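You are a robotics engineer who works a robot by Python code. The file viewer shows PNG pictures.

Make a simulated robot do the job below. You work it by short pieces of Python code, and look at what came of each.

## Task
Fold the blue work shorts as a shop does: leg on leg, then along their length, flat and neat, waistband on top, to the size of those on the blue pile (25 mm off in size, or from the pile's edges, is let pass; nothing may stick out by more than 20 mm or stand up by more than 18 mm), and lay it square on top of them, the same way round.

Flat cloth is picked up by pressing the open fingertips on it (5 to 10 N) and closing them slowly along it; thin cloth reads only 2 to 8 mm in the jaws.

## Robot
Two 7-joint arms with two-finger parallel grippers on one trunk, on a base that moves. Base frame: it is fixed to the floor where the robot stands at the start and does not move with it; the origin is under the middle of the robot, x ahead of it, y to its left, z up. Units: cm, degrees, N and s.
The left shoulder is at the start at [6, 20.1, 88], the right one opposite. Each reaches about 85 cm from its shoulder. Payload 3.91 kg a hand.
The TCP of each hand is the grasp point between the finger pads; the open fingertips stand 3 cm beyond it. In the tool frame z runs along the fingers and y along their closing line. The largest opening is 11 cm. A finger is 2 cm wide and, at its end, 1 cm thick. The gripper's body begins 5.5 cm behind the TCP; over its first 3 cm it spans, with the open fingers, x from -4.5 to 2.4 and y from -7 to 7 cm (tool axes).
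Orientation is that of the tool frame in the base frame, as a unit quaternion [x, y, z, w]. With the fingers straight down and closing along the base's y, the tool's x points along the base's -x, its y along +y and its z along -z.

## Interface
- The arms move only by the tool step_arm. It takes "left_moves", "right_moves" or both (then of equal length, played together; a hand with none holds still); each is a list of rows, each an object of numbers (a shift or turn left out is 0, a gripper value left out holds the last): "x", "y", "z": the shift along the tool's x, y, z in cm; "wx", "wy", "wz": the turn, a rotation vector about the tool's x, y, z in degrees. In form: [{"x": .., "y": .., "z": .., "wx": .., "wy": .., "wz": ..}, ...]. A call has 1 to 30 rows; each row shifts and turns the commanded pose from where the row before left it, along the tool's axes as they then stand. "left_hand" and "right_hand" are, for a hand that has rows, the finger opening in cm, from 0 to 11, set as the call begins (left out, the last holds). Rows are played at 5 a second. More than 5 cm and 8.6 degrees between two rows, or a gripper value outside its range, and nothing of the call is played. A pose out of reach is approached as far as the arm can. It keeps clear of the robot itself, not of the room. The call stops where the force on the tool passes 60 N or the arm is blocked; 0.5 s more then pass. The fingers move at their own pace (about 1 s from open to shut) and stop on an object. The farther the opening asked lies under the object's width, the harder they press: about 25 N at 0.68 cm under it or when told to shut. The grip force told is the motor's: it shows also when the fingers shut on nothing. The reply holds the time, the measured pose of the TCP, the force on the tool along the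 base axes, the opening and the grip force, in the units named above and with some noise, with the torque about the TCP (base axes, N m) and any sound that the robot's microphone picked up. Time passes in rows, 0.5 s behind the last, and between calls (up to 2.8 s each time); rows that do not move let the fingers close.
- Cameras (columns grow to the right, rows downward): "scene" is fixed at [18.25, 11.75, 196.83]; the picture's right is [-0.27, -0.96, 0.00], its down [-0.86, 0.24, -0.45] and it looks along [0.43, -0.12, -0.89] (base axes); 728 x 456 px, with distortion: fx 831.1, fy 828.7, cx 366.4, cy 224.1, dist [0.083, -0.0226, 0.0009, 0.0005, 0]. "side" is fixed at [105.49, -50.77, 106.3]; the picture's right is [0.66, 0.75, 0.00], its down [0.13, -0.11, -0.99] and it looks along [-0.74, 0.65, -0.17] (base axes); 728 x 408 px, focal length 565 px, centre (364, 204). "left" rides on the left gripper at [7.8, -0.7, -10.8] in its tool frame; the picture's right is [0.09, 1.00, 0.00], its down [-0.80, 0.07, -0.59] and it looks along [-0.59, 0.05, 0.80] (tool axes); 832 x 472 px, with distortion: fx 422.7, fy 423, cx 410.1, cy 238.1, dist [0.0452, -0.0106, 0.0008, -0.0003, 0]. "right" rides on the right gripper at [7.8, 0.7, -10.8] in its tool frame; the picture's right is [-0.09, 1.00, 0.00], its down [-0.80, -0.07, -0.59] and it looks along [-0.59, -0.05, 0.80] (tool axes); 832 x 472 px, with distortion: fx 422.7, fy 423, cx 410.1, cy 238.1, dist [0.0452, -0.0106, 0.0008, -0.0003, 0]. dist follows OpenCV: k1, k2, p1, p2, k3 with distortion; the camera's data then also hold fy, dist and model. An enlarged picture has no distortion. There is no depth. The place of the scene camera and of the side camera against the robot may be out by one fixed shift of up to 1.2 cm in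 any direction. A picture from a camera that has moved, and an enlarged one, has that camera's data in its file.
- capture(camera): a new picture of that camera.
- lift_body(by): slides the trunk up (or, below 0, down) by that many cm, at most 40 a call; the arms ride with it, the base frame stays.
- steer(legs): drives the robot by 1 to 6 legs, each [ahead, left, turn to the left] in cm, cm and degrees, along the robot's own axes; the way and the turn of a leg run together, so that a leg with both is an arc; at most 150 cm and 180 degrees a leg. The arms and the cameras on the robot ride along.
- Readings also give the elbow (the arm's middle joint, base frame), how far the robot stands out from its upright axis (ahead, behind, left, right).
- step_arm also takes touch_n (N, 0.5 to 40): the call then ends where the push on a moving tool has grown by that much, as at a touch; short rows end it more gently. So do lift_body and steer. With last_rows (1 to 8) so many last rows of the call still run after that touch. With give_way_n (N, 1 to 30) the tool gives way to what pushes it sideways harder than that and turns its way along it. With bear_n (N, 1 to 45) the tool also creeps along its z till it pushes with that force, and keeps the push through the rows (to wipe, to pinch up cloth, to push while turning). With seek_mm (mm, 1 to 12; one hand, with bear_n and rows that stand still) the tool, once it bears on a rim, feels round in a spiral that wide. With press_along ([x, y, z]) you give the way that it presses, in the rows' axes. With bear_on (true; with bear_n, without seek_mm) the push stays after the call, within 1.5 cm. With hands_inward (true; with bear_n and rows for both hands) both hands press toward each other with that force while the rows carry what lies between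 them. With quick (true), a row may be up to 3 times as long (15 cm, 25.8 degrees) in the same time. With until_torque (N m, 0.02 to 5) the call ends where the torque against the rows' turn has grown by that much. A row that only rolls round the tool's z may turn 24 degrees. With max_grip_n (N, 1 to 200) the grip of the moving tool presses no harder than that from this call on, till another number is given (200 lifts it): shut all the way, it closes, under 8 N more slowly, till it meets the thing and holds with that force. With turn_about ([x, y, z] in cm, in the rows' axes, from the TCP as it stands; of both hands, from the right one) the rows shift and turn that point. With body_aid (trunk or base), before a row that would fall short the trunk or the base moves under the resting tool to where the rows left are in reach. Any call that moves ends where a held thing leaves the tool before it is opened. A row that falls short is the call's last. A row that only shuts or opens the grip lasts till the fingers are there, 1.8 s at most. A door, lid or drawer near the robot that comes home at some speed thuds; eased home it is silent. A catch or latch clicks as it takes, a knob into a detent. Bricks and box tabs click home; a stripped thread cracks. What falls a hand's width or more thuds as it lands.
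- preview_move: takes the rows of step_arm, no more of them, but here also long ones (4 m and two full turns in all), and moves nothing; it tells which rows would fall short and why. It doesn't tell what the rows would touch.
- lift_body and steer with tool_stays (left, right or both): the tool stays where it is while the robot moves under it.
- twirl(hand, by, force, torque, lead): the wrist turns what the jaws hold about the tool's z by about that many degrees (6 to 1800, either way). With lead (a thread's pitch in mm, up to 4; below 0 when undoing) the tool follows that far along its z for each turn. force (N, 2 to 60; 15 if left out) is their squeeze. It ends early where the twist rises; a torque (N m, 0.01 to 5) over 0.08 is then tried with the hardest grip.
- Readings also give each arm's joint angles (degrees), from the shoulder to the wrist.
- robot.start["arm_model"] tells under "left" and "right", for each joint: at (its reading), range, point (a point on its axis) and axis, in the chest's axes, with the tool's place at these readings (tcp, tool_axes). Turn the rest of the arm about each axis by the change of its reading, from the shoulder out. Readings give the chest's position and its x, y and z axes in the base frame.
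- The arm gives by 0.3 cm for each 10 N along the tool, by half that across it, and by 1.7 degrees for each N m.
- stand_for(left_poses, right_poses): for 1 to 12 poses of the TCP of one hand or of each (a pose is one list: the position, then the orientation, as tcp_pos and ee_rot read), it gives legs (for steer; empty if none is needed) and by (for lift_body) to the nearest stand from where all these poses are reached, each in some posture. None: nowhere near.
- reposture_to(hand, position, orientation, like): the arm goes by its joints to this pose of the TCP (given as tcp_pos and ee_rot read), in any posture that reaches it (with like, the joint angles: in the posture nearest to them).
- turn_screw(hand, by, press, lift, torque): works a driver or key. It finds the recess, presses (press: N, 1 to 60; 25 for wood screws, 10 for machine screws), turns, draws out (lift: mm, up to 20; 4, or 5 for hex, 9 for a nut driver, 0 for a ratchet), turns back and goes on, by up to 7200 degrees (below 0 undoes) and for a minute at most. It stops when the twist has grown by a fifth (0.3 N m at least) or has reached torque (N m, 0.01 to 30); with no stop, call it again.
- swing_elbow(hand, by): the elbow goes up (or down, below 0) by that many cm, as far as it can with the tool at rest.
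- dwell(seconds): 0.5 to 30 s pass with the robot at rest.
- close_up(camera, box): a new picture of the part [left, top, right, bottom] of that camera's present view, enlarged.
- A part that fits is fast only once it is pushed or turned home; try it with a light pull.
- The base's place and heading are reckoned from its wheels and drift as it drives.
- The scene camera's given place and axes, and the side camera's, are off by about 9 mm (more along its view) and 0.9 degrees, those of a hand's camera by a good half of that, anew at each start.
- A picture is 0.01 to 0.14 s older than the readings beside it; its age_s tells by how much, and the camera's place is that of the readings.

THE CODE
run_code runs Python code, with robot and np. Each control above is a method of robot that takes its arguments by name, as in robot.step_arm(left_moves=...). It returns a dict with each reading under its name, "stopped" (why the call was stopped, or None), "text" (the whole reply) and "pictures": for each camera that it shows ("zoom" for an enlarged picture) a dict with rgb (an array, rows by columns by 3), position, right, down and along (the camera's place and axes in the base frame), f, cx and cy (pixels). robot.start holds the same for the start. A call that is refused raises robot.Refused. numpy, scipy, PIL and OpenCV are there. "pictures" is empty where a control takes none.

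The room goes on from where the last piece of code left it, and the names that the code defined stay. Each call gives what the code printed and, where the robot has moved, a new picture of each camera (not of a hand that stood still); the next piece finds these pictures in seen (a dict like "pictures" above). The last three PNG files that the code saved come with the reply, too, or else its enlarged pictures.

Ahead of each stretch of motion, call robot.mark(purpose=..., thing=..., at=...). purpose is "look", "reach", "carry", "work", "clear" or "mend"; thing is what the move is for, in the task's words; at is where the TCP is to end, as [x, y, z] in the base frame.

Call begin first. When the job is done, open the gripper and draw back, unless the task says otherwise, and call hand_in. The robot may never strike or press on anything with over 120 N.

Request:
begin()

```text
The code runs in /workdir/runs/start0.
time_s: 0.0
left_tcp_pos: [39.75, 20.16, 111.77]
left_ee_rot: [0.0, 1.0, 0.0, -0.001]
left_ft_force: [0.0, 0.0, 0.0]
left_moment: [0.0, 0.0, 0.0]
left_finger_gap: 11.0
left_finger_force: 0.0
left_joint angles: [-18.9, 11.8, 7.3, 62.4, -21.3, 113.6, 18.8]
left_elbow: [12.5, 29.4, 119.9]
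right_tcp_pos: [39.02, -21.52, 108.09]
right_ee_rot: [0.0, 1.0, 0.0, 0.0]
right_ft_force: [0.0, 0.0, 0.0]
right_moment: [0.0, 0.0, 0.0]
right_finger_gap: 11.0
right_finger_force: 0.0
right_joint angles: [-14.3, 7.6, 8.0, 72.9, -20.4, 106.4, 17.6]
right_elbow: [10.3, -30.6, 119.9]
trunk travel left (down, up): [-32.4, 26.6]
robot x, y, heading: [-0.09, -0.25, 0.1]
stands out: [45.0, 29.0, 37.0, 38.0]
chest position: [0.12, -0.0, 87.98]
chest axes: [[1.0, 0.0, -0.0014], [0.0, 1.0, 0.0], [0.0014, 0.0, 1.0]]
at 0 s; pictures: scene, right, left, side
```

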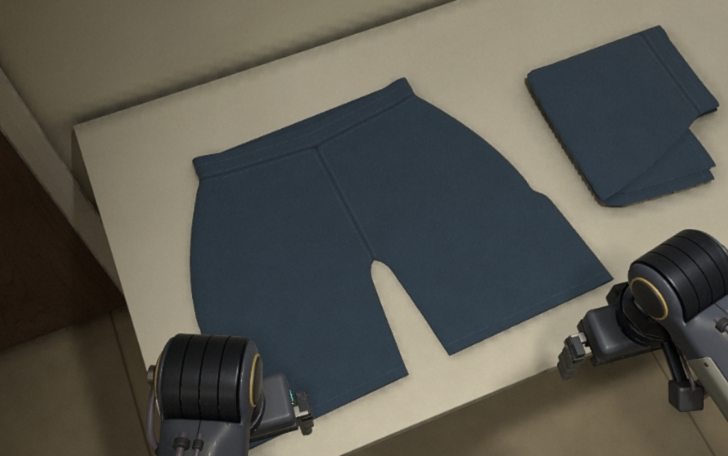

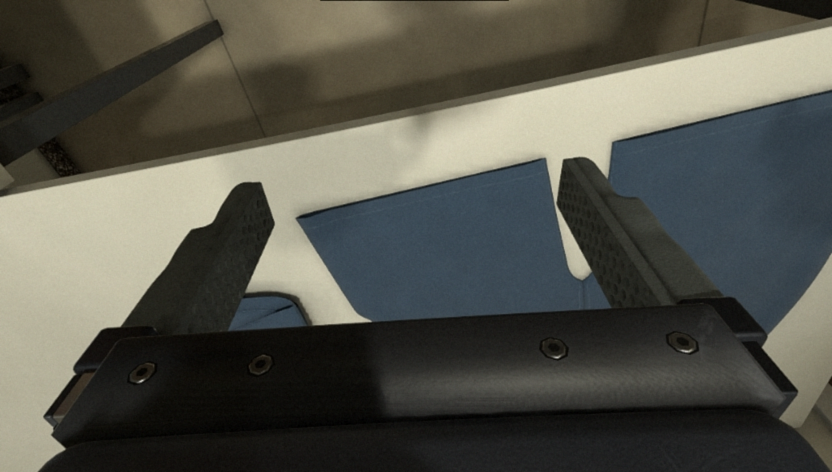

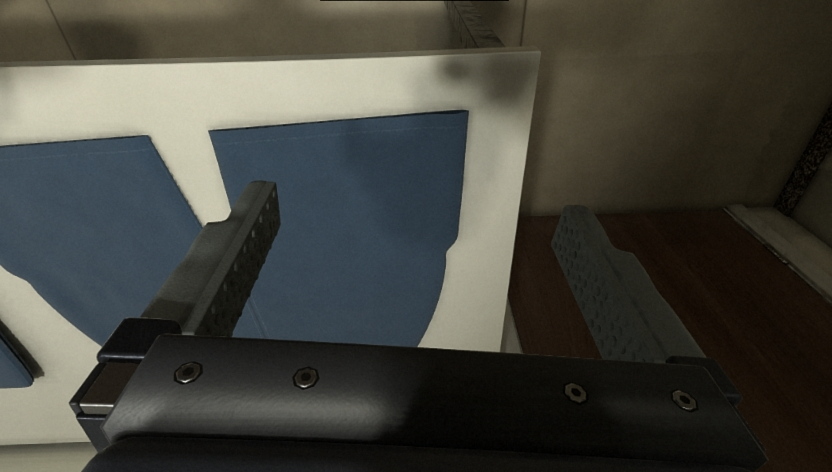

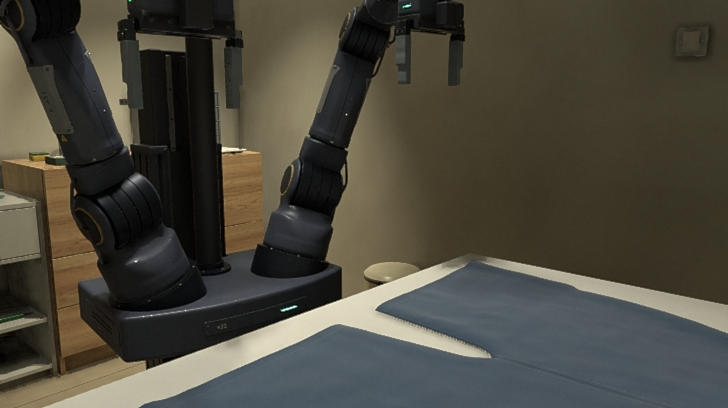

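```python
import numpy as np, json
from PIL import Image
print(robot.start.keys())
for k,v in robot.start['pictures'].items():
    print(k,{a:(b if a!='rgb' else b.shape) for a,b in v.items()})
print(json.dumps(robot.start['arm_model'],default=str))
z=robot.close_up(camera='scene',box=[500,0,728,230])
print(z['text'])
print({a:(b if a!='rgb' else b.shape) for a,b in z['pictures']['zoom'].items()})
zp=z['pictures']['zoom']
z2=robot.close_up(camera='scene',box=[150,50,640,456])
zs=z2['pictures']['zoom']
```

```text
dict_keys(['stopped', 'text', 'time_s', 'left_tcp_pos', 'left_ee_rot', 'left_ft_force', 'left_moment', 'left_finger_gap', 'left_finger_force', 'left_joint angles', 'left_elbow', 'right_tcp_pos', 'right_ee_rot', 'right_ft_force', 'right_moment', 'right_finger_gap', 'right_finger_force', 'right_joint angles', 'right_elbow', 'trunk travel left (down, up)', 'robot x, y, heading', 'stands out', 'chest position', 'chest axes', 'pictures', 'arm_model'])
scene {'position': array([ 18.25,  11.75, 196.83]), 'right': array([-0.2724, -0.9622,  0.    ]), 'down': array([-0.8599,  0.2435, -0.4486]), 'along': array([ 0.4316, -0.1222, -0.8938]), 'f': 831.1, 'cx': 366.4, 'cy': 224.1, 'fy': 828.7, 'dist': array([ 0.083 , -0.0226,  0.0009,  0.0005,  0.    ]), 'model': 'radial', 'age_s': 0.094, 'rgb': (456, 728, 3)}
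right {'position': array([ 31.21, -20.81, 118.9 ]), 'right': array([ 8.810e-02,  9.961e-01, -1.000e-04]), 'down': array([ 0.8016, -0.0708,  0.5938]), 'along': array([ 0.5915, -0.0523, -0.8047]), 'f': 422.7, 'cx': 410.1, 'cy': 238.1, 'fy': 423.0, 'dist': array([ 0.0452, -0.0106,  0.0008, -0.0003,  0.    ]), 'model': 'radial', 'age_s': 0.109, 'rgb': (472, 832, 3)}
left {'position': array([ 31.99,  19.4 , 122.56]), 'right': array([-8.840e-02,  9.961e-01,  9.000e-04]), 'down': array([0.802 , 0.0706, 0.5932]), 'along': array([ 0.5908,  0.0531, -0.8051]), 'f': 422.7, 'cx': 410.1, 'cy': 238.1, 'fy': 423.0, 'dist': array([ 0.0452, -0.0106,  0.0008, -0.0003,  0.    ]), 'model': 'radial', 'age_s': 0.099, 'rgb': (472, 832, 3)}
side {'position': array([105.49, -50.77, 106.3 ]), 'right': array([0.6572, 0.7537, 0.    ]), 'down': array([ 0.1275, -0.1112, -0.9856]), 'along': array([-0.7428,  0.6477, -0.1692]), 'f': 564.6, 'cx': 364.0, 'cy': 204.0, 'age_s': 0.088, 'rgb': (408, 728, 3)}
{"left": {"at": [-18.89, 11.8, 7.27, 62.36, -21.31, 113.62, 18.84], "range": [[-129.0, 129.0], [-84.0, 118.0], [-147.0, 147.0], [2.0, 152.0], [-164.0, 164.0], [-115.0, 115.0], [-172.0, 172.0]], "point": [[5.9, 14.63, -15.09], [5.88, 20.14, 0.03], [7.83, 22.92, 9.59], [12.37, 29.39, 31.89], [21.03, 26.43, 35.89], [39.42, 20.15, 44.41], [39.43, 20.16, 37.41]], "axis": [[-0.0013, 0.3429, 0.9394], [0.3242, 0.8888, -0.324], [-0.1921, -0.2735, -0.9425], [0.4389, 0.835, -0.3318], [-0.8667, 0.296, -0.4015], [0.3228, 0.9465, 0.001], [-0.0013, -0.0006, 1.0]], "slides": [false, false, false, false, false, false, false], "tcp": [39.44, 20.17, 23.91], "tool_axes": [[-1.0, -0.0002, -0.0013], [-0.0002, 1.0, 0.0007], [0.0013, 0.0006, -1.0]]}, "right": {"at": [-14.28, 7.6, 8.0, 72.94, -20.42, 106.36, 17.64], "range": [[-129.0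, 129.0], [-84.0, 118.0], [-147.0, 147.0], [2.0, 152.0], [-164.0, 164.0], [-115.0, 115.0], [-172.0, 172.0]], "point": [[5.9, -14.62, -15.09], [5.88, -20.14, 0.03], [7.17, -23.27, 9.59], [10.17, -30.59, 31.89], [19.29, -27.69, 34.72], [38.68, -21.52, 40.73], [38.7, -21.52, 33.73]], "axis": [[0.0013, 0.3429, -0.9394], [-0.2471, 0.9104, 0.3319], [0.1269, -0.3092, 0.9425], [-0.3783, 0.8633, 0.3341], [0.9139, 0.2907, 0.2835], [-0.303, 0.953, -0.0004], [0.0021, 0.0002, -1.0]], "slides": [false, false, false, false, false, false, false], "tcp": [38.72, -21.51, 20.23], "tool_axes": [[-1.0, 0.0001, -0.0021], [0.0001, 1.0, 0.0002], [0.0021, 0.0002, -1.0]]}}
1.98 times; it has an f, cx and cy of its own
{'position': array([ 18.25,  11.75, 196.83]), 'right': array([-0.2724, -0.9622,  0.    ]), 'down': array([-0.8599,  0.2435, -0.4486]), 'along': array([ 0.4316, -0.1222, -0.8938]), 'f': 1645.6, 'cx': -8.4, 'cy': 441.6, 'age_s': 0.094, 'rgb': (453, 728, 3)}
at 0 s; pictures: 002_zoom.png, 003_zoom.png
```

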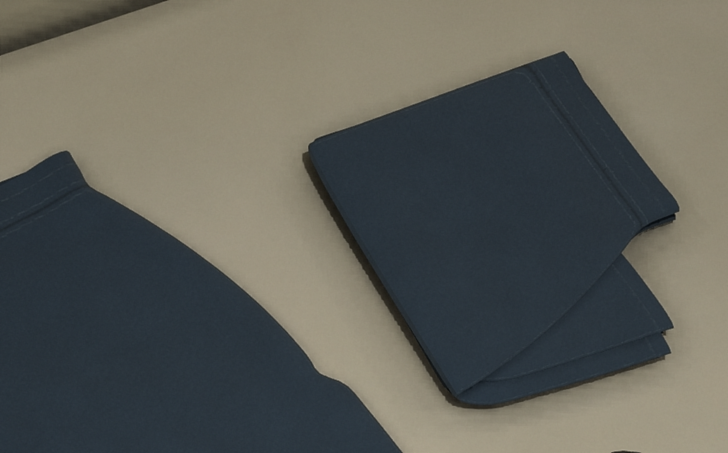

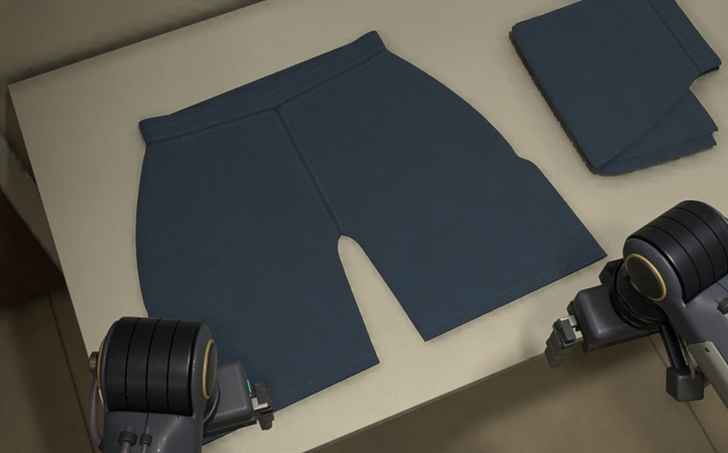

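```python
import cv2
def cam_of(p):
    return p
def ray(p,u,v):
    f=p['f'];fy=p.get('fy',f)
    if 'dist' in p and p['dist'] is not None:
        K=np.array([[f,0,p['cx']],[0,fy,p['cy']],[0,0,1]])
        q=cv2.undistortPoints(np.array([[[u,v]]],float),K,np.array(p['dist'],float))[0,0]
    else: q=np.array([(u-p['cx'])/f,(v-p['cy'])/fy])
    d=np.array(p['right'])*q[0]+np.array(p['down'])*q[1]+np.array(p['along'])
    return np.array(p['position'],float),d/np.linalg.norm(d)
def onz(p,u,v,z):
    o,d=ray(p,u,v);return o+d*(z-o[2])/d[2]
def proj(p,X):
    X=np.atleast_2d(np.array(X,float))-p['position']
    c=np.stack([X@p['right'],X@p['down'],X@p['along']],1)
    f=p['f'];fy=p.get('fy',f)
    K=np.array([[f,0,p['cx']],[0,fy,p['cy']],[0,0,1]])
    D=np.array(p['dist'],float) if p.get('dist') is not None else np.zeros(5)
    return cv2.projectPoints(c,np.zeros(3),np.zeros(3),K,D)[0][:,0]
def tri(obs):
    A=np.zeros((3,3));b=np.zeros(3);rs=[]
    for p,u,v in obs:
        o,d=ray(p,u,v);M=np.eye(3)-np.outer(d,d);A+=M;b+=M@o;rs.append((o,M))
    X=np.linalg.solve(A,b)
    return X,[round(float(np.linalg.norm(M@(X-o))),2) for o,M in rs]
P0=robot.start['pictures']
S,L,R,D=P0['scene'],P0['left'],P0['right'],P0['side']
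np.set_printoptions(precision=2,suppress=True)
print('Lhem inner',tri([(S,408,375),(L,208,130),(R,612,142),(D,376,309)]))
print('Rhem inner',tri([(S,449,355),(L,149,135),(R,546,158),(D,338,324)]))
print('Rhem outer',tri([(S,613,278),(R,296,217)]))
print('Lhem outer',tri([(L,469,110),(D,473,261)]))
print('crotch',tri([(S,375,260),(R,580,280),(D,492,357)]))
print('table corner',tri([(L,540,51),(D,472,253)]))
z=robot.close_up(camera='scene',box=[570,100,728,220]);zp2=z['pictures']['zoom']
z=robot.close_up(camera='scene',box=[610,10,728,130]);zp3=z['pictures']['zoom']
z=robot.close_up(camera='scene',box=[500,50,640,220]);zp4=z['pictures']['zoom']
```

```text
Lhem inner (array([50.93, -1.9 , 78.74]), [1.87, 1.53, 0.39, 0.81])
Rhem inner (array([51.99, -8.56, 78.73]), [1.8, 1.84, 0.22, 0.4])
Rhem outer (array([ 54.79, -35.7 ,  82.19]), [0.9, 0.9])
Lhem outer (array([46.29, 26.52, 79.94]), [0.35, 0.35])
crotch (array([69.66, -2.77, 78.81]), [1.43, 0.48, 1.52])
table corner (array([40.73, 32.72, 79.08]), [0.06, 0.06])
at 0 s; pictures: 004_zoom.png, 005_zoom.png, 006_zoom.png
```

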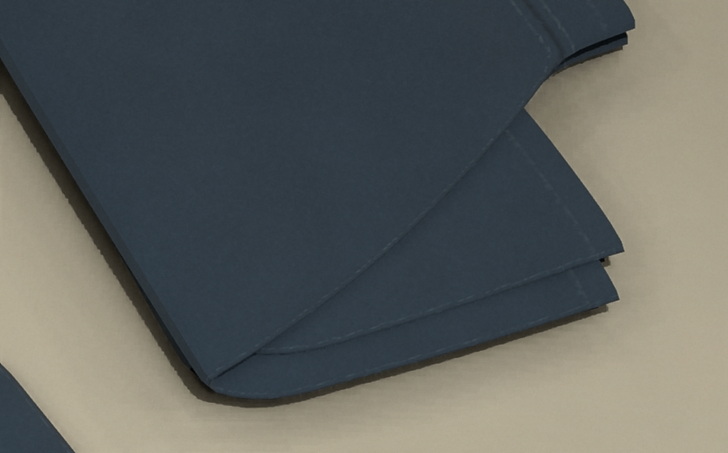

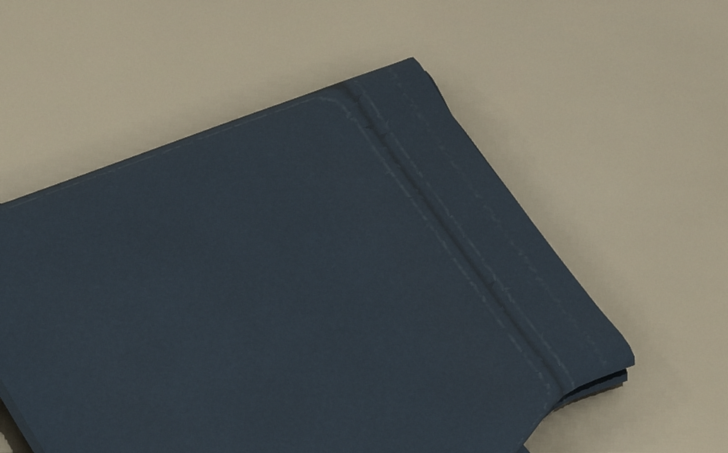

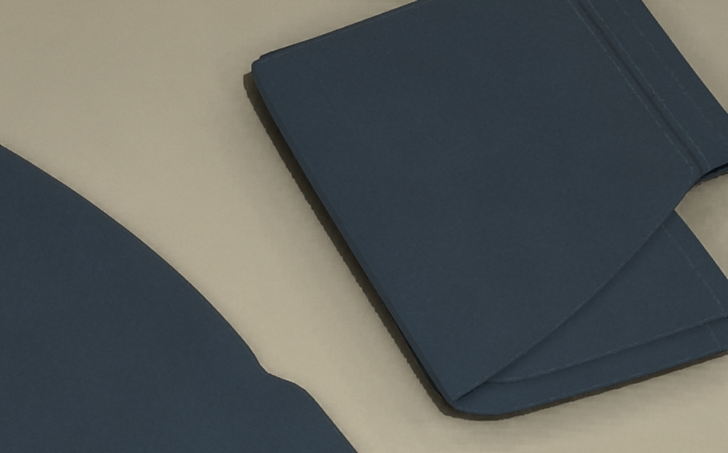

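```python
def ortho(p,z,xr=(30,115),yr=(-80,45),s=9,gain=1.6,grid=True,fn=None,marks=None):
    H=int((xr[1]-xr[0])*s);W=int((yr[1]-yr[0])*s)
    xs=xr[1]-(np.arange(H)+.5)/s; ys=yr[1]-(np.arange(W)+.5)/s
    X,Y=np.meshgrid(xs,ys,indexing='ij')
    Q=np.stack([X-p['position'][0],Y-p['position'][1],np.full_like(X,z-p['position'][2])],-1)
    a=Q@p['right'];b=Q@p['down'];c=Q@p['along']
    ok=c>1;c=np.where(ok,c,1)
    x=a/c;y=b/c;r2=x*x+y*y
    if p.get('dist') is not None:
        k1,k2,p1,p2,k3=p['dist'];ok&=r2<2.2
        m=1+k1*r2+k2*r2**2
        x,y=x*m+2*p1*x*y+p2*(r2+2*x*x),y*m+p1*(r2+2*y*y)+2*p2*x*y
    u=np.where(ok,p['f']*x+p['cx'],-10);v=np.where(ok,p.get('fy',p['f'])*y+p['cy'],-10)
    im=cv2.remap(np.ascontiguousarray(p['rgb']),u.astype('f4'),v.astype('f4'),cv2.INTER_CUBIC)
    im=np.clip(im.astype(float)*gain,0,255).astype('u1')
    if grid:
        ov=im.copy()
        for gx in range(int(np.ceil(xr[0]/5))*5,int(xr[1])+1,5):
            r=int((xr[1]-gx)*s);cv2.line(ov,(0,r),(W,r),(255,255,0) if gx%10==0 else (120,120,120),1)
        for gy in range(int(np.ceil(yr[0]/5))*5,int(yr[1])+1,5):
            cc=int((yr[1]-gy)*s);cv2.line(ov,(cc,0),(cc,H),(255,255,0) if gy%10==0 else (120,120,120),1)
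        im=cv2.addWeighted(ov,.3,im,.7,0)
        for gx in range(int(np.ceil(xr[0]/10))*10,int(xr[1])+1,10):
            cv2.putText(im,str(gx),(2,int((xr[1]-gx)*s)-2),0,.45,(255,60,60),1)
        for gy in range(int(np.ceil(yr[0]/10))*10,int(yr[1])+1,10):
            cv2.putText(im,str(gy),(int((yr[1]-gy)*s)+2,12),0,.45,(255,60,60),1)
    if marks is not None:
        for poly in marks:
            poly=np.atleast_2d(poly)
            pts=np.stack([(yr[1]-poly[:,1])*s,(xr[1]-poly[:,0])*s],1).round().astype('i4')
            if len(pts)==1: cv2.circle(im,tuple(int(t) for t in pts[0]),3,(255,0,0),1)
            else: cv2.polylines(im,[pts],True,(255,80,80),1,cv2.LINE_AA)
    if fn: Image.fromarray(im).save(fn)
    return im
ortho(S,79,fn='o1.png');ortho(L,79,fn='o2.png',gain=1.1);ortho(R,79,fn='o3.png',gain=1.1)
```

```text
at 0 s; pictures: o1.png, o2.png, o3.png
```

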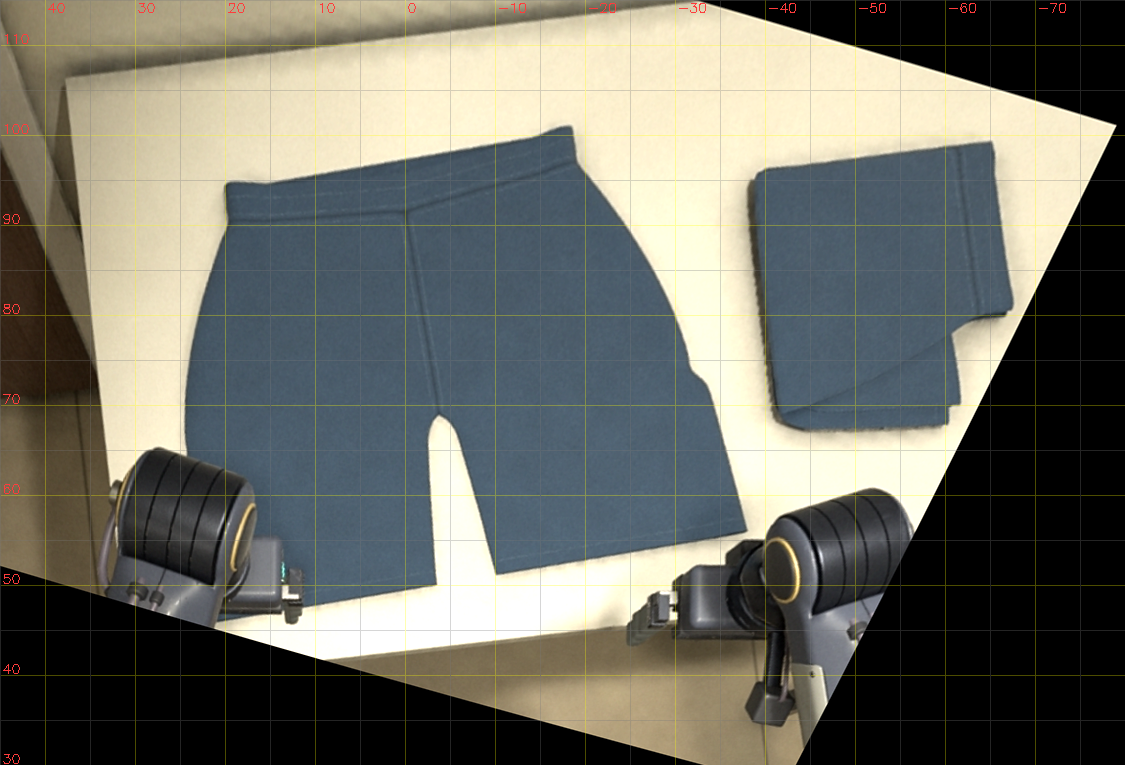

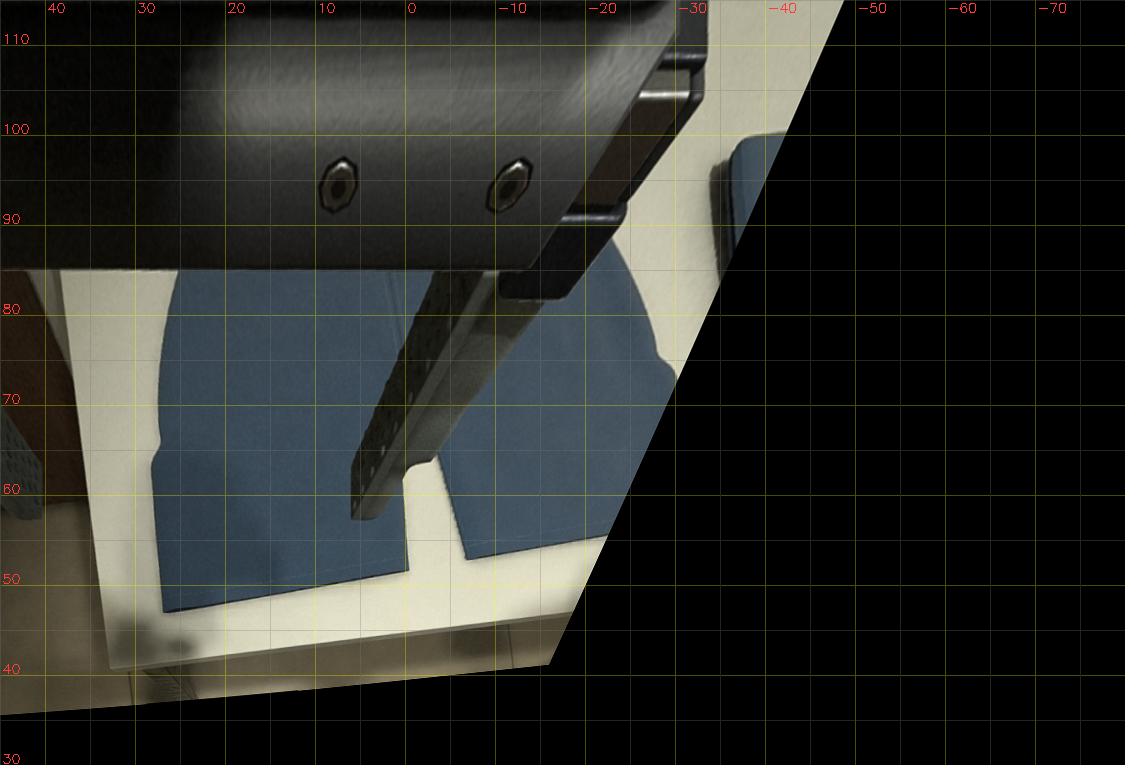

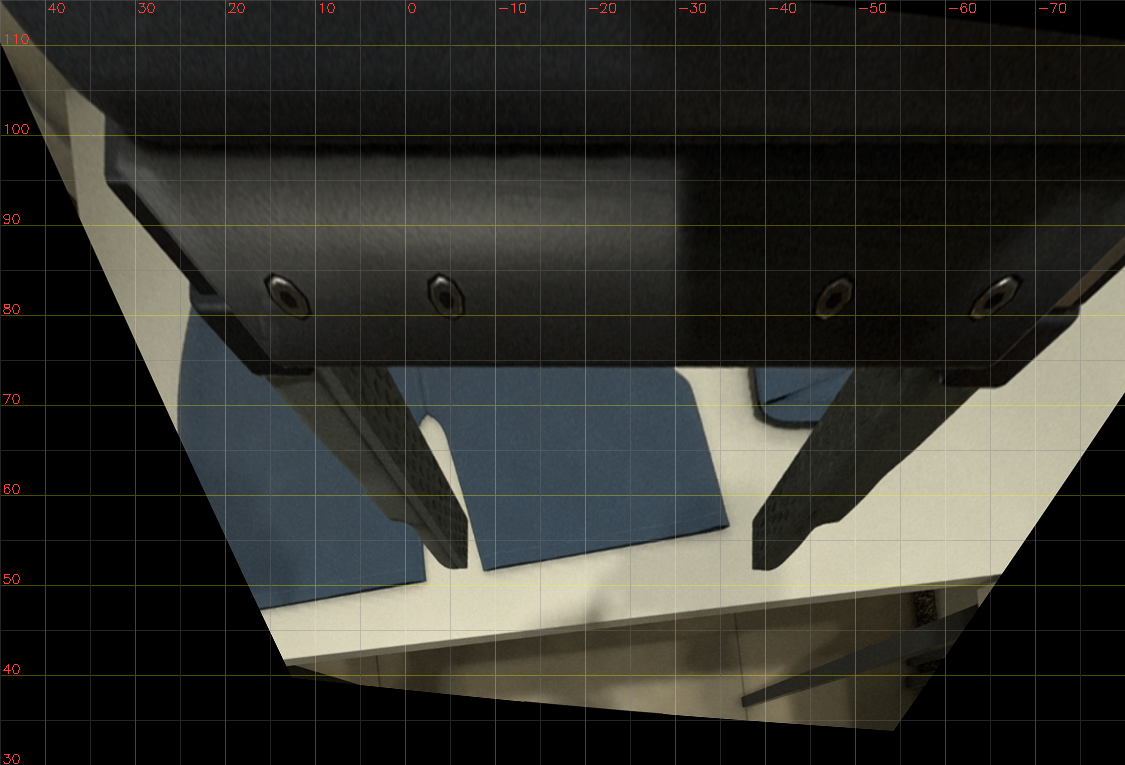

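```python
import time
def zoom(cam,box):
    return robot.close_up(camera=cam,box=list(box))['pictures']['zoom']
def save(p,fn,gain=1.5):
    im=p['rgb'] if isinstance(p,dict) else p
    Image.fromarray(np.clip(im.astype(float)*gain,0,255).astype('u1')).save(fn)
t=time.time()
a=zoom('side',[330,230,600,380]);b=zoom('side',[60,0,480,240]);c=zoom('side',[40,200,400,408])
print(time.time()-t)
Za,Zb,Zc=a,b,c
save(a,'a.png');save(b,'b.png',2);save(c,'c.png',2)
```

```text
1.0828371047973633
at 0 s; pictures: a.png, b.png, c.png
```

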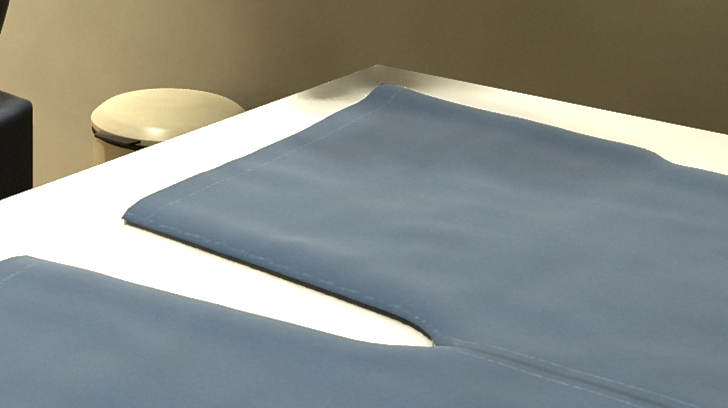

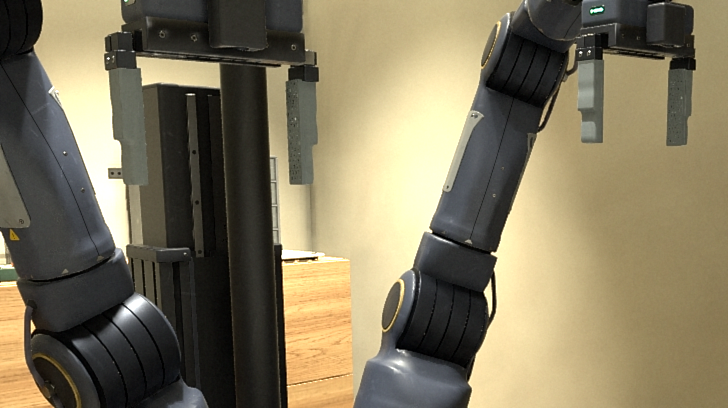

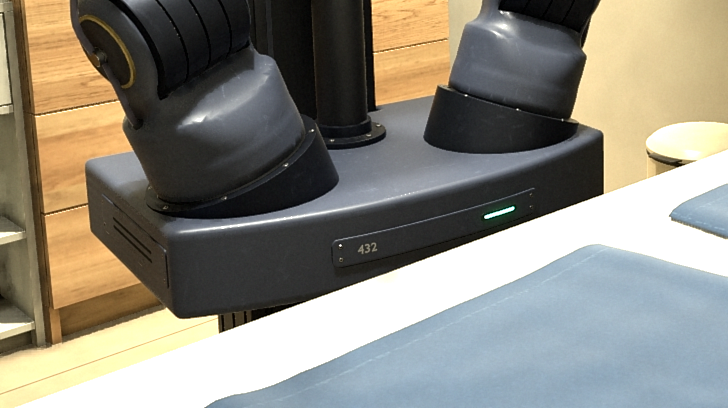

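```python
def tile(items,fn,half=20,out=300,gain=1.5,cols=4):
    # items: (camera, u, v, label); enlarged views centred on (u,v) with a cross at the centre
    ims=[];zs=[]
    for cam,u,v,lab in items:
        p0=robot.capture(camera=cam)['pictures'][cam] if cam not in CUR else CUR[cam]
        H,W=p0['rgb'].shape[:2]
        z=zoom(cam,[max(0,int(u-half*2)),max(0,int(v-half*2)),min(W,int(u+half*2)),min(H,int(v+half*2))])
        # resample on the original pixel grid
        uu,vv=np.meshgrid(u+(np.arange(out)-out/2+.5)*2*half/out,v+(np.arange(out)-out/2+.5)*2*half/out)
        K=np.array([[p0['f'],0,p0['cx']],[0,p0.get('fy',p0['f']),p0['cy']],[0,0,1]])
        Dd=np.array(p0['dist'],float) if p0.get('dist') is not None else np.zeros(5)
        q=cv2.undistortPoints(np.stack([uu,vv],-1).reshape(-1,1,2),K,Dd).reshape(out,out,2)
        im=cv2.remap(np.ascontiguousarray(z['rgb']),(q[...,0]*z['f']+z['cx']).astype('f4'),(q[...,1]*z['f']+z['cy']).astype('f4'),cv2.INTER_CUBIC)
        im=np.clip(im.astype(float)*gain,0,255).astype('u1')
        c=out//2
        for d in range(-half,half+1,5):
            t=int(c+d*out/2/half)
            cv2.line(im,(t,c-2),(t,c+2),(255,0,0),1);cv2.line(im,(c-2,t),(c+2,t),(255,0,0),1)
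        cv2.putText(im,f'{cam} {lab} {u},{v}',(3,14),0,.45,(255,255,0),1)
        ims.append(im)
    while len(ims)%cols: ims.append(np.zeros_like(ims[0]))
    Image.fromarray(np.vstack([np.hstack(ims[i:i+cols]) for i in range(0,len(ims),cols)])).save(fn)
CUR=dict(P0)
tile([('scene',408,375,'Lin'),('scene',449,355,'Rin'),('scene',613,278,'Rout'),('scene',375,260,'crotch'),
('scene',533,189,'Rnotch'),('scene',193,158,'WL'),('scene',404,78,'WR'),('scene',74,125,'tblFL'),
('scene',563,373,'Rtip'),('scene',527,75,'pileFL'),('scene',607,205,'pileNL'),('scene',303,415,'Lfing')],'t1.png')
tile([('left',208,130,'Lin'),('left',149,135,'Rin'),('left',469,110,'Lout'),('left',540,51,'tblNL'),
('left',446,252,'Lnotch'),('left',28,281,'Rnotch'),('left',263,181,'tip-'),('left',576,206,'tip+'),
('right',612,142,'Lin'),('right',546,158,'Rin'),('right',296,217,'Rout'),('right',580,280,'crotch'),
('right',249,182,'tip-'),('right',576,157,'tip+'),('right',357,315,'Rnotch'),('left',32,383,'pileFL')],'t2.png',gain=1.3)
tile([('side',376,309,'Lin'),('side',338,324,'Rin'),('side',473,261,'Lout'),('side',472,253,'tblNL'),
('side',492,357,'crotch'),('side',578,290,'Lnotch'),('side',136,108,'Rt-'),('side',234,108,'Rt+'),
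('side',404,84,'Lt-'),('side',455,85,'Lt+'),('side',142,405,'Rout')],'t3.png',gain=1.3)
```

```text
at 0 s; pictures: t1.png, t2.png, t3.png
```

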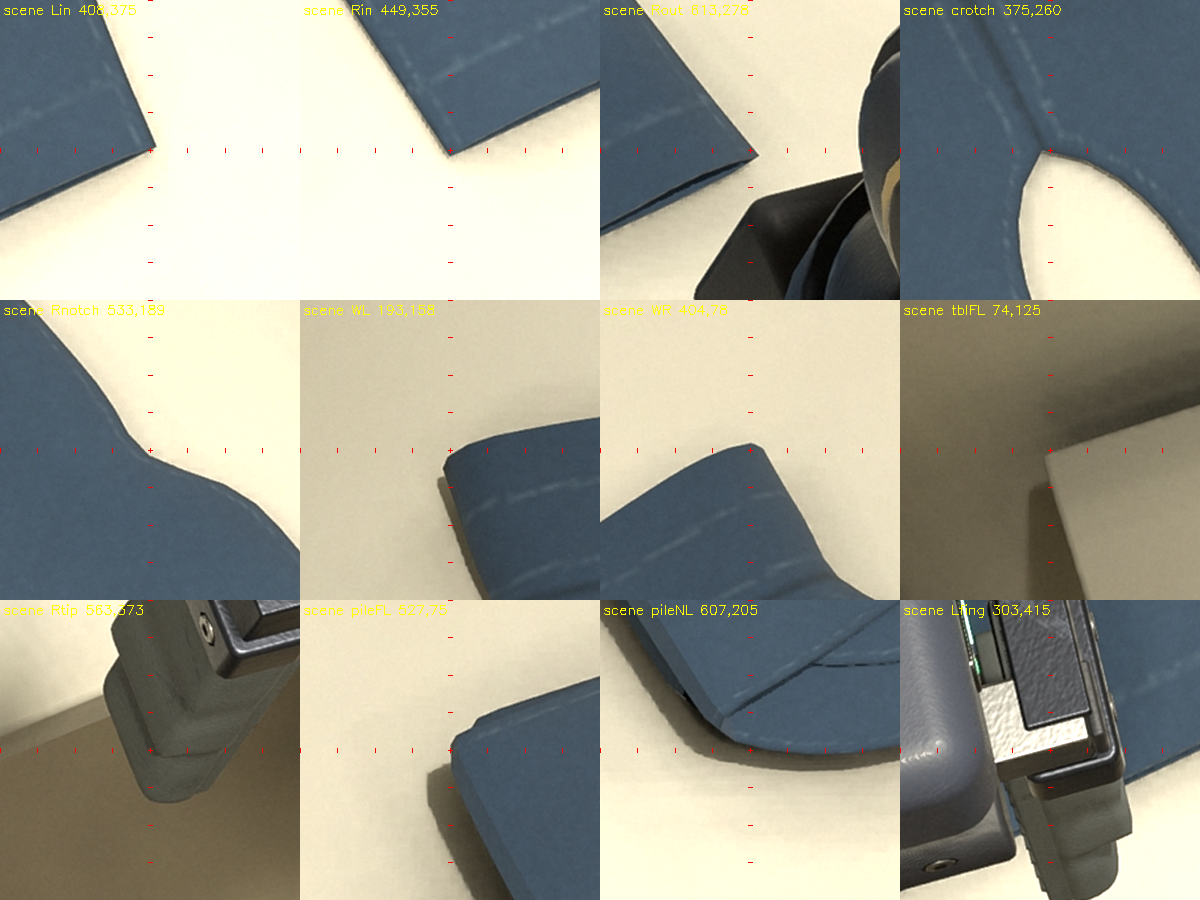

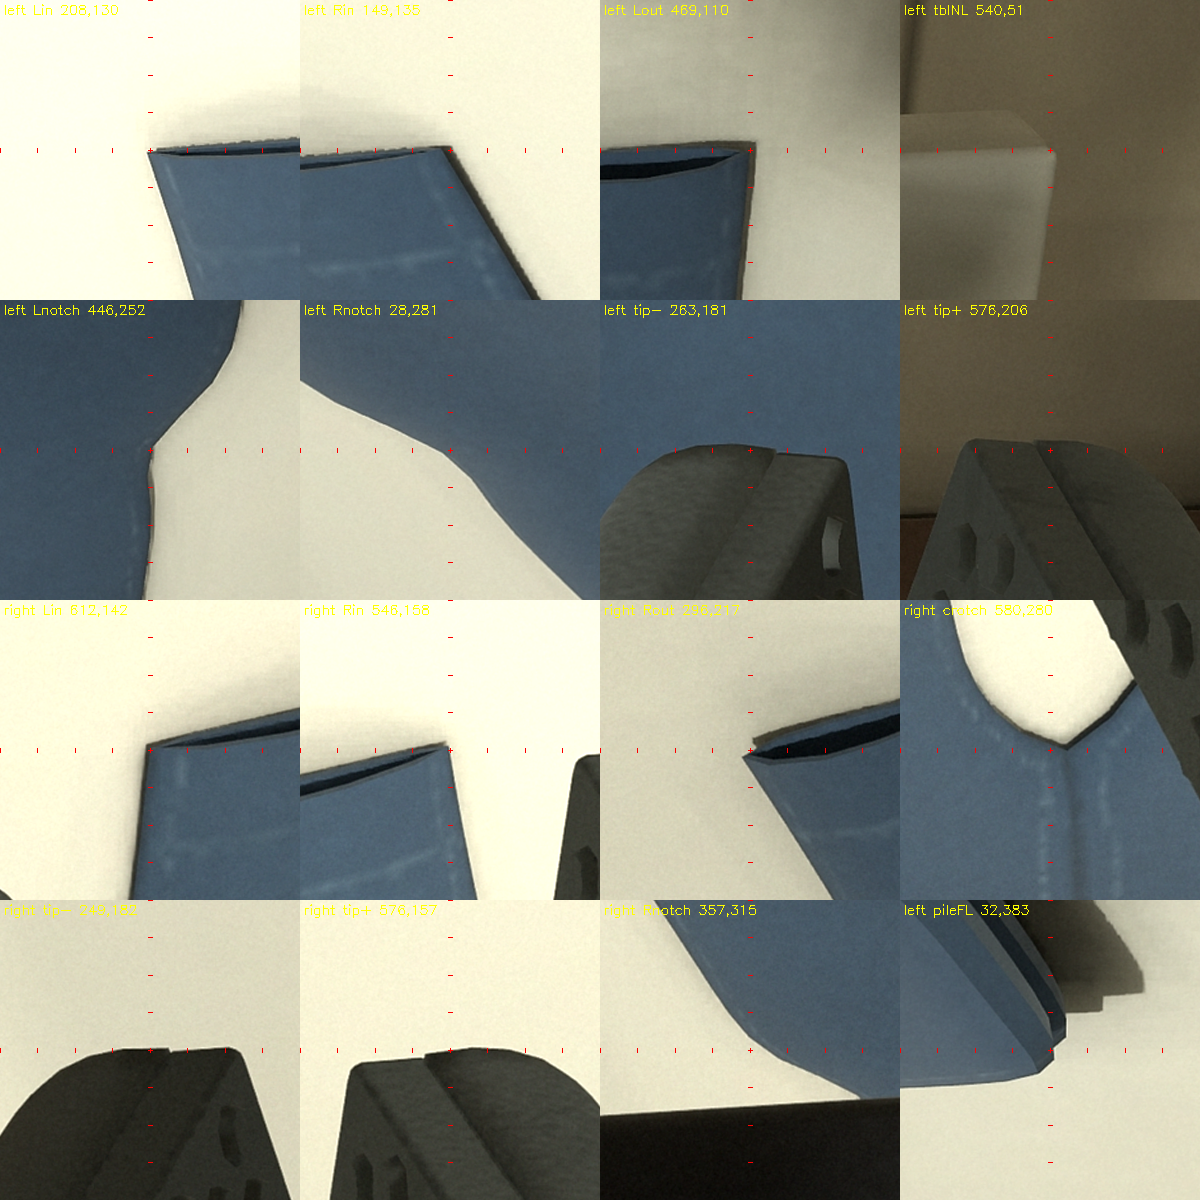

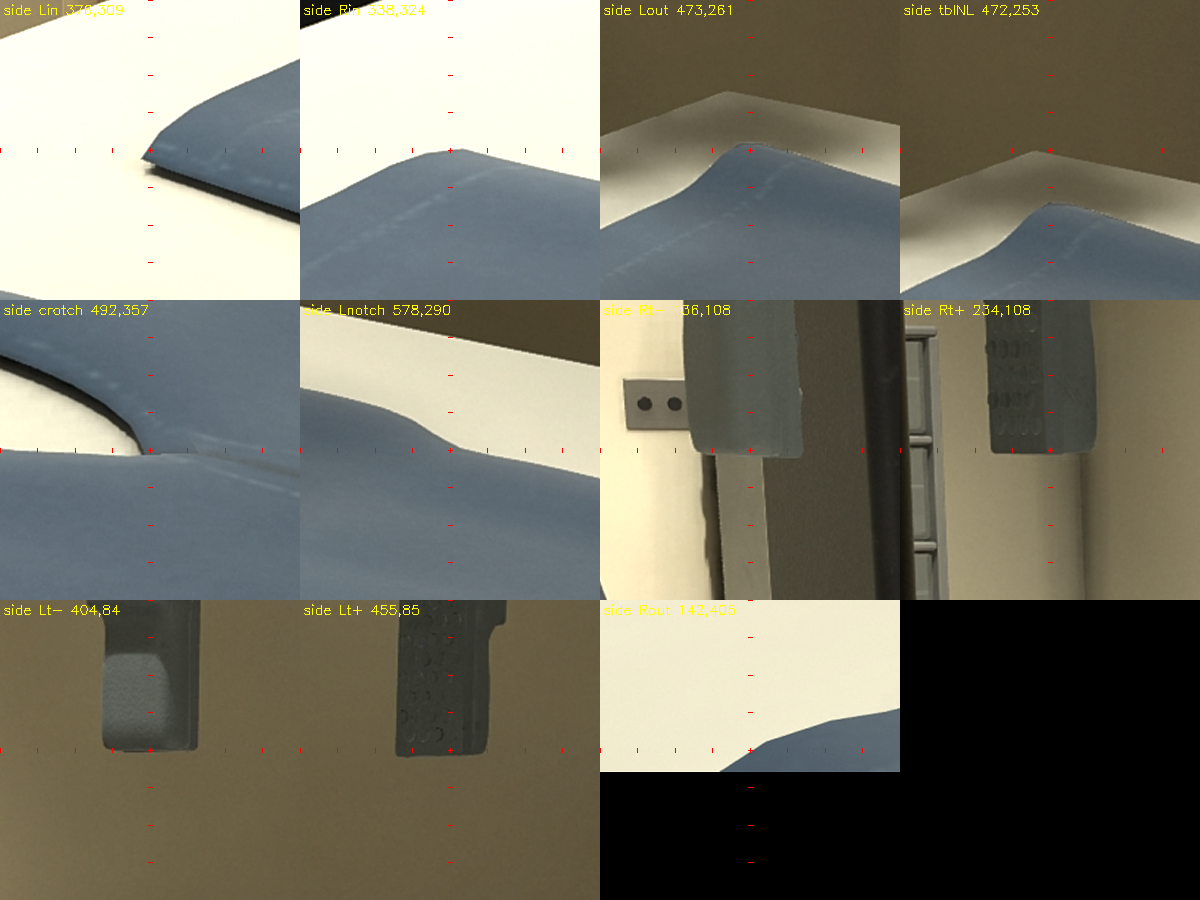

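```python
from scipy.spatial.transform import Rotation as Rot
from scipy.optimize import least_squares
def corr(p,c):
    # c: shift (3) and turn (3, deg) in the camera's own axes
    M=np.stack([p['right'],p['down'],p['along']],1).astype(float)
    M=Rot.from_matrix(M).as_matrix()
    q=dict(p);q['position']=np.array(p['position'])+M@c[:3]
    M2=M@Rot.from_rotvec(np.radians(c[3:6])).as_matrix()
    q['right'],q['down'],q['along']=M2.T
    return q
st=robot.start
def toolpt(s,h,v): return np.array(s[h+'_tcp_pos'])+Rot.from_quat(s[h+'_ee_rot']).apply(v)
obs=[('scene','Lin',408.8,374.5,.5),('scene','Rin',449,355.7,.5),('scene','Rout',614.1,278.7,.5),('scene','crotch',374,260.2,.5),('scene','Rnotch',532.8,189.9,.8),
('left','Lin',207.7,130.4,.5),('left','Rin',147.6,135,.5),('left','Lout',468.7,110,.5),('left','tbl',540.8,51.3,.5),('left','Rnotch',27.4,281.4,1.5),('left','Lnotch',446.2,251.9,.7),
('right','Lin',611.6,141.5,.5),('right','Rin',545.7,157.5,.5),('right','Rout',295.1,218,.5),('right','crotch',582.3,279.9,.5),
('side','Lin',375,310.1,.5),('side','tbl',470,253.1,.6),('side','crotch',491.2,357.6,1.),('side','Rin',339,324.6,1.5),('side','Lout',473.5,260.8,1.5),('side','Lnotch',579.5,290,1.5)]
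fix=[('left',toolpt(st,'left',[1,-5.5,3]),275.8,182.2,2),('left',toolpt(st,'left',[1,5.5,3]),565.1,204.5,2),
('right',toolpt(st,'right',[1,-5.5,3]),261,181.8,2),('right',toolpt(st,'right',[1,5.5,3]),562.7,159,2),
('side',toolpt(st,'right',[0,-6,3]),135.3,108.9,.8),('side',toolpt(st,'right',[0,6,3]),233,108.4,.8),
('side',toolpt(st,'left',[0,-6,3]),404,84.2,.8),('side',toolpt(st,'left',[0,6,3]),453.9,85.7,.8),
('scene',toolpt(st,'right',[0,6.5,2.7]),560,372,1.5)]
names=['Lin','Rin','Rout','Lout','crotch','Rnotch','Lnotch','tbl'];cams=['scene','side','left','right']
X0=np.array([[51,-2,79],[52,-8.5,79],[56,-36,79],[46,26,79],[69,-3,79],[75,-30,79],[66,26,79],[40.7,32.7,79]],float)
def res(x):
    C={c:corr(P0[c],x[6*i:6*i+6]) for i,c in enumerate(cams)}
    X=x[24:48].reshape(-1,3);zt=x[48];r=[]
    for c,n,u,v,s in obs: r+=list((proj(C[c],X[names.index(n)])[0]-[u,v])/s)
    for c,Xp,u,v,s in fix: r+=list((proj(C[c],Xp)[0]-[u,v])/s)
    for i,c in enumerate(cams):
        sp,sr=(.9,.6) if i<2 else (.35,.35)
        r+=list(x[6*i:6*i+3]/sp)+list(x[6*i+3:6*i+6]/sr)
    r+=list((X[:-1,2]-zt-.4)/.15)+[(X[-1,2]-zt)/.05]
    return np.array(r)
sol=least_squares(res,np.r_[np.zeros(24),X0.ravel(),78.6])
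print(sol.cost,res(sol.x)[:60].reshape(-1,2).T)
CC={c:sol.x[6*i:6*i+6] for i,c in enumerate(cams)};print(CC)
print(dict(zip(names,sol.x[24:48].reshape(-1,3))),sol.x[48])
cov=np.linalg.inv(sol.jac.T@sol.jac);print(np.sqrt(np.diag(cov)))
ZT=sol.x[48]
```

```text
19.739606247245 [[ 0.02  0.15 -0.32 -0.06  0.08 -0.12 -0.28 -0.08  0.08  0.23  0.02  0.43
  -0.15 -0.23  0.18 -0.59 -0.31 -0.52  2.12  1.24  0.05 -0.24  0.57  0.1
  -0.52  0.77 -0.6  -0.05 -0.35  0.28]
 [ 0.18  0.37  0.   -0.35 -0.25  0.38 -0.01 -0.28  0.12 -0.53 -0.06  0.15
  -0.01 -0.04  0.06  0.21  0.05 -0.18 -0.21  1.44  0.28 -0.48 -0.12  0.17
  -0.52  0.11 -0.02 -0.57 -0.48 -0.15]]
{'scene': array([-0.31,  0.09, -0.36, -0.  , -0.87, -0.2 ]), 'side': array([-0.25,  0.47,  1.13, -0.32, -0.22, -0.01]), 'left': array([-0.21, -0.89, -0.85,  0.4 , -0.42, -0.17]), 'right': array([-0.17, -0.24, -0.34, -0.1 ,  0.38,  0.12])}
{'Lin': array([50.59, -1.69, 78.19]), 'Rin': array([51.71, -8.21, 78.26]), 'Rout': array([ 56.8 , -36.23,  78.31]), 'Lout': array([45.6 , 26.27, 78.45]), 'crotch': array([69.66, -1.69, 78.18]), 'Rnotch': array([ 74.8 , -29.86,  78.33]), 'Lnotch': array([64.73, 26.53, 78.33]), 'tbl': array([39.49, 32.42, 77.89])} 77.89193357582232
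[0.51 0.56 0.44 0.28 0.25 0.24 0.36 0.31 0.27 0.21 0.24 0.18 0.08 0.09
 0.13 0.21 0.19 0.19 0.09 0.09 0.12 0.22 0.2  0.2  0.13 0.11 0.12 0.13
 0.11 0.14 0.2  0.17 0.2  0.14 0.13 0.19 0.18 0.16 0.16 0.27 0.23 0.21
 0.2  0.17 0.18 0.14 0.15 0.14 0.14]
at 0 s; pictures: none, as the robot has not moved
```

```python
Sc=corr(S,CC['scene']);Lc=corr(L,CC['left']);Rc=corr(R,CC['right']);Dc=corr(D,CC['side'])
ZT=77.9
print('pile FL top',tri([(Sc,527.6,73.5),(Lc,31,385.5)]))
for n,u,v in [('WL',192.3,160.3),('WR',405.5,77.5),('tblFL',73.3,125.7)]: print(n,onz(Sc,u,v,ZT+(.5 if n[0]=='W' else 0)))
zs=zoom('scene',[170,60,630,440]);zsc=corr(zs,CC['scene'])
ortho(zsc,ZT+.4,xr=(38,108),yr=(-45,40),s=12,fn='o1.png')
zpc=corr(zoom('scene',[510,15,728,215]),CC['scene'])
ortho(zpc,ZT+3,xr=(60,105),yr=(-72,-30),s=20,fn='o2.png',gain=2)
pl=zoom('left',[0,310,70,400]);save(pl,'a.png',1.6)
```

```text
pile FL top (array([ 95.27, -35.96,  80.82]), [0.03, 0.03])
WL [95.22 22.55 78.4 ]
WR [101.88 -16.32  78.4 ]
tblFL [107.67  40.75  77.9 ]
at 0 s; pictures: o1.png, o2.png, a.png
```

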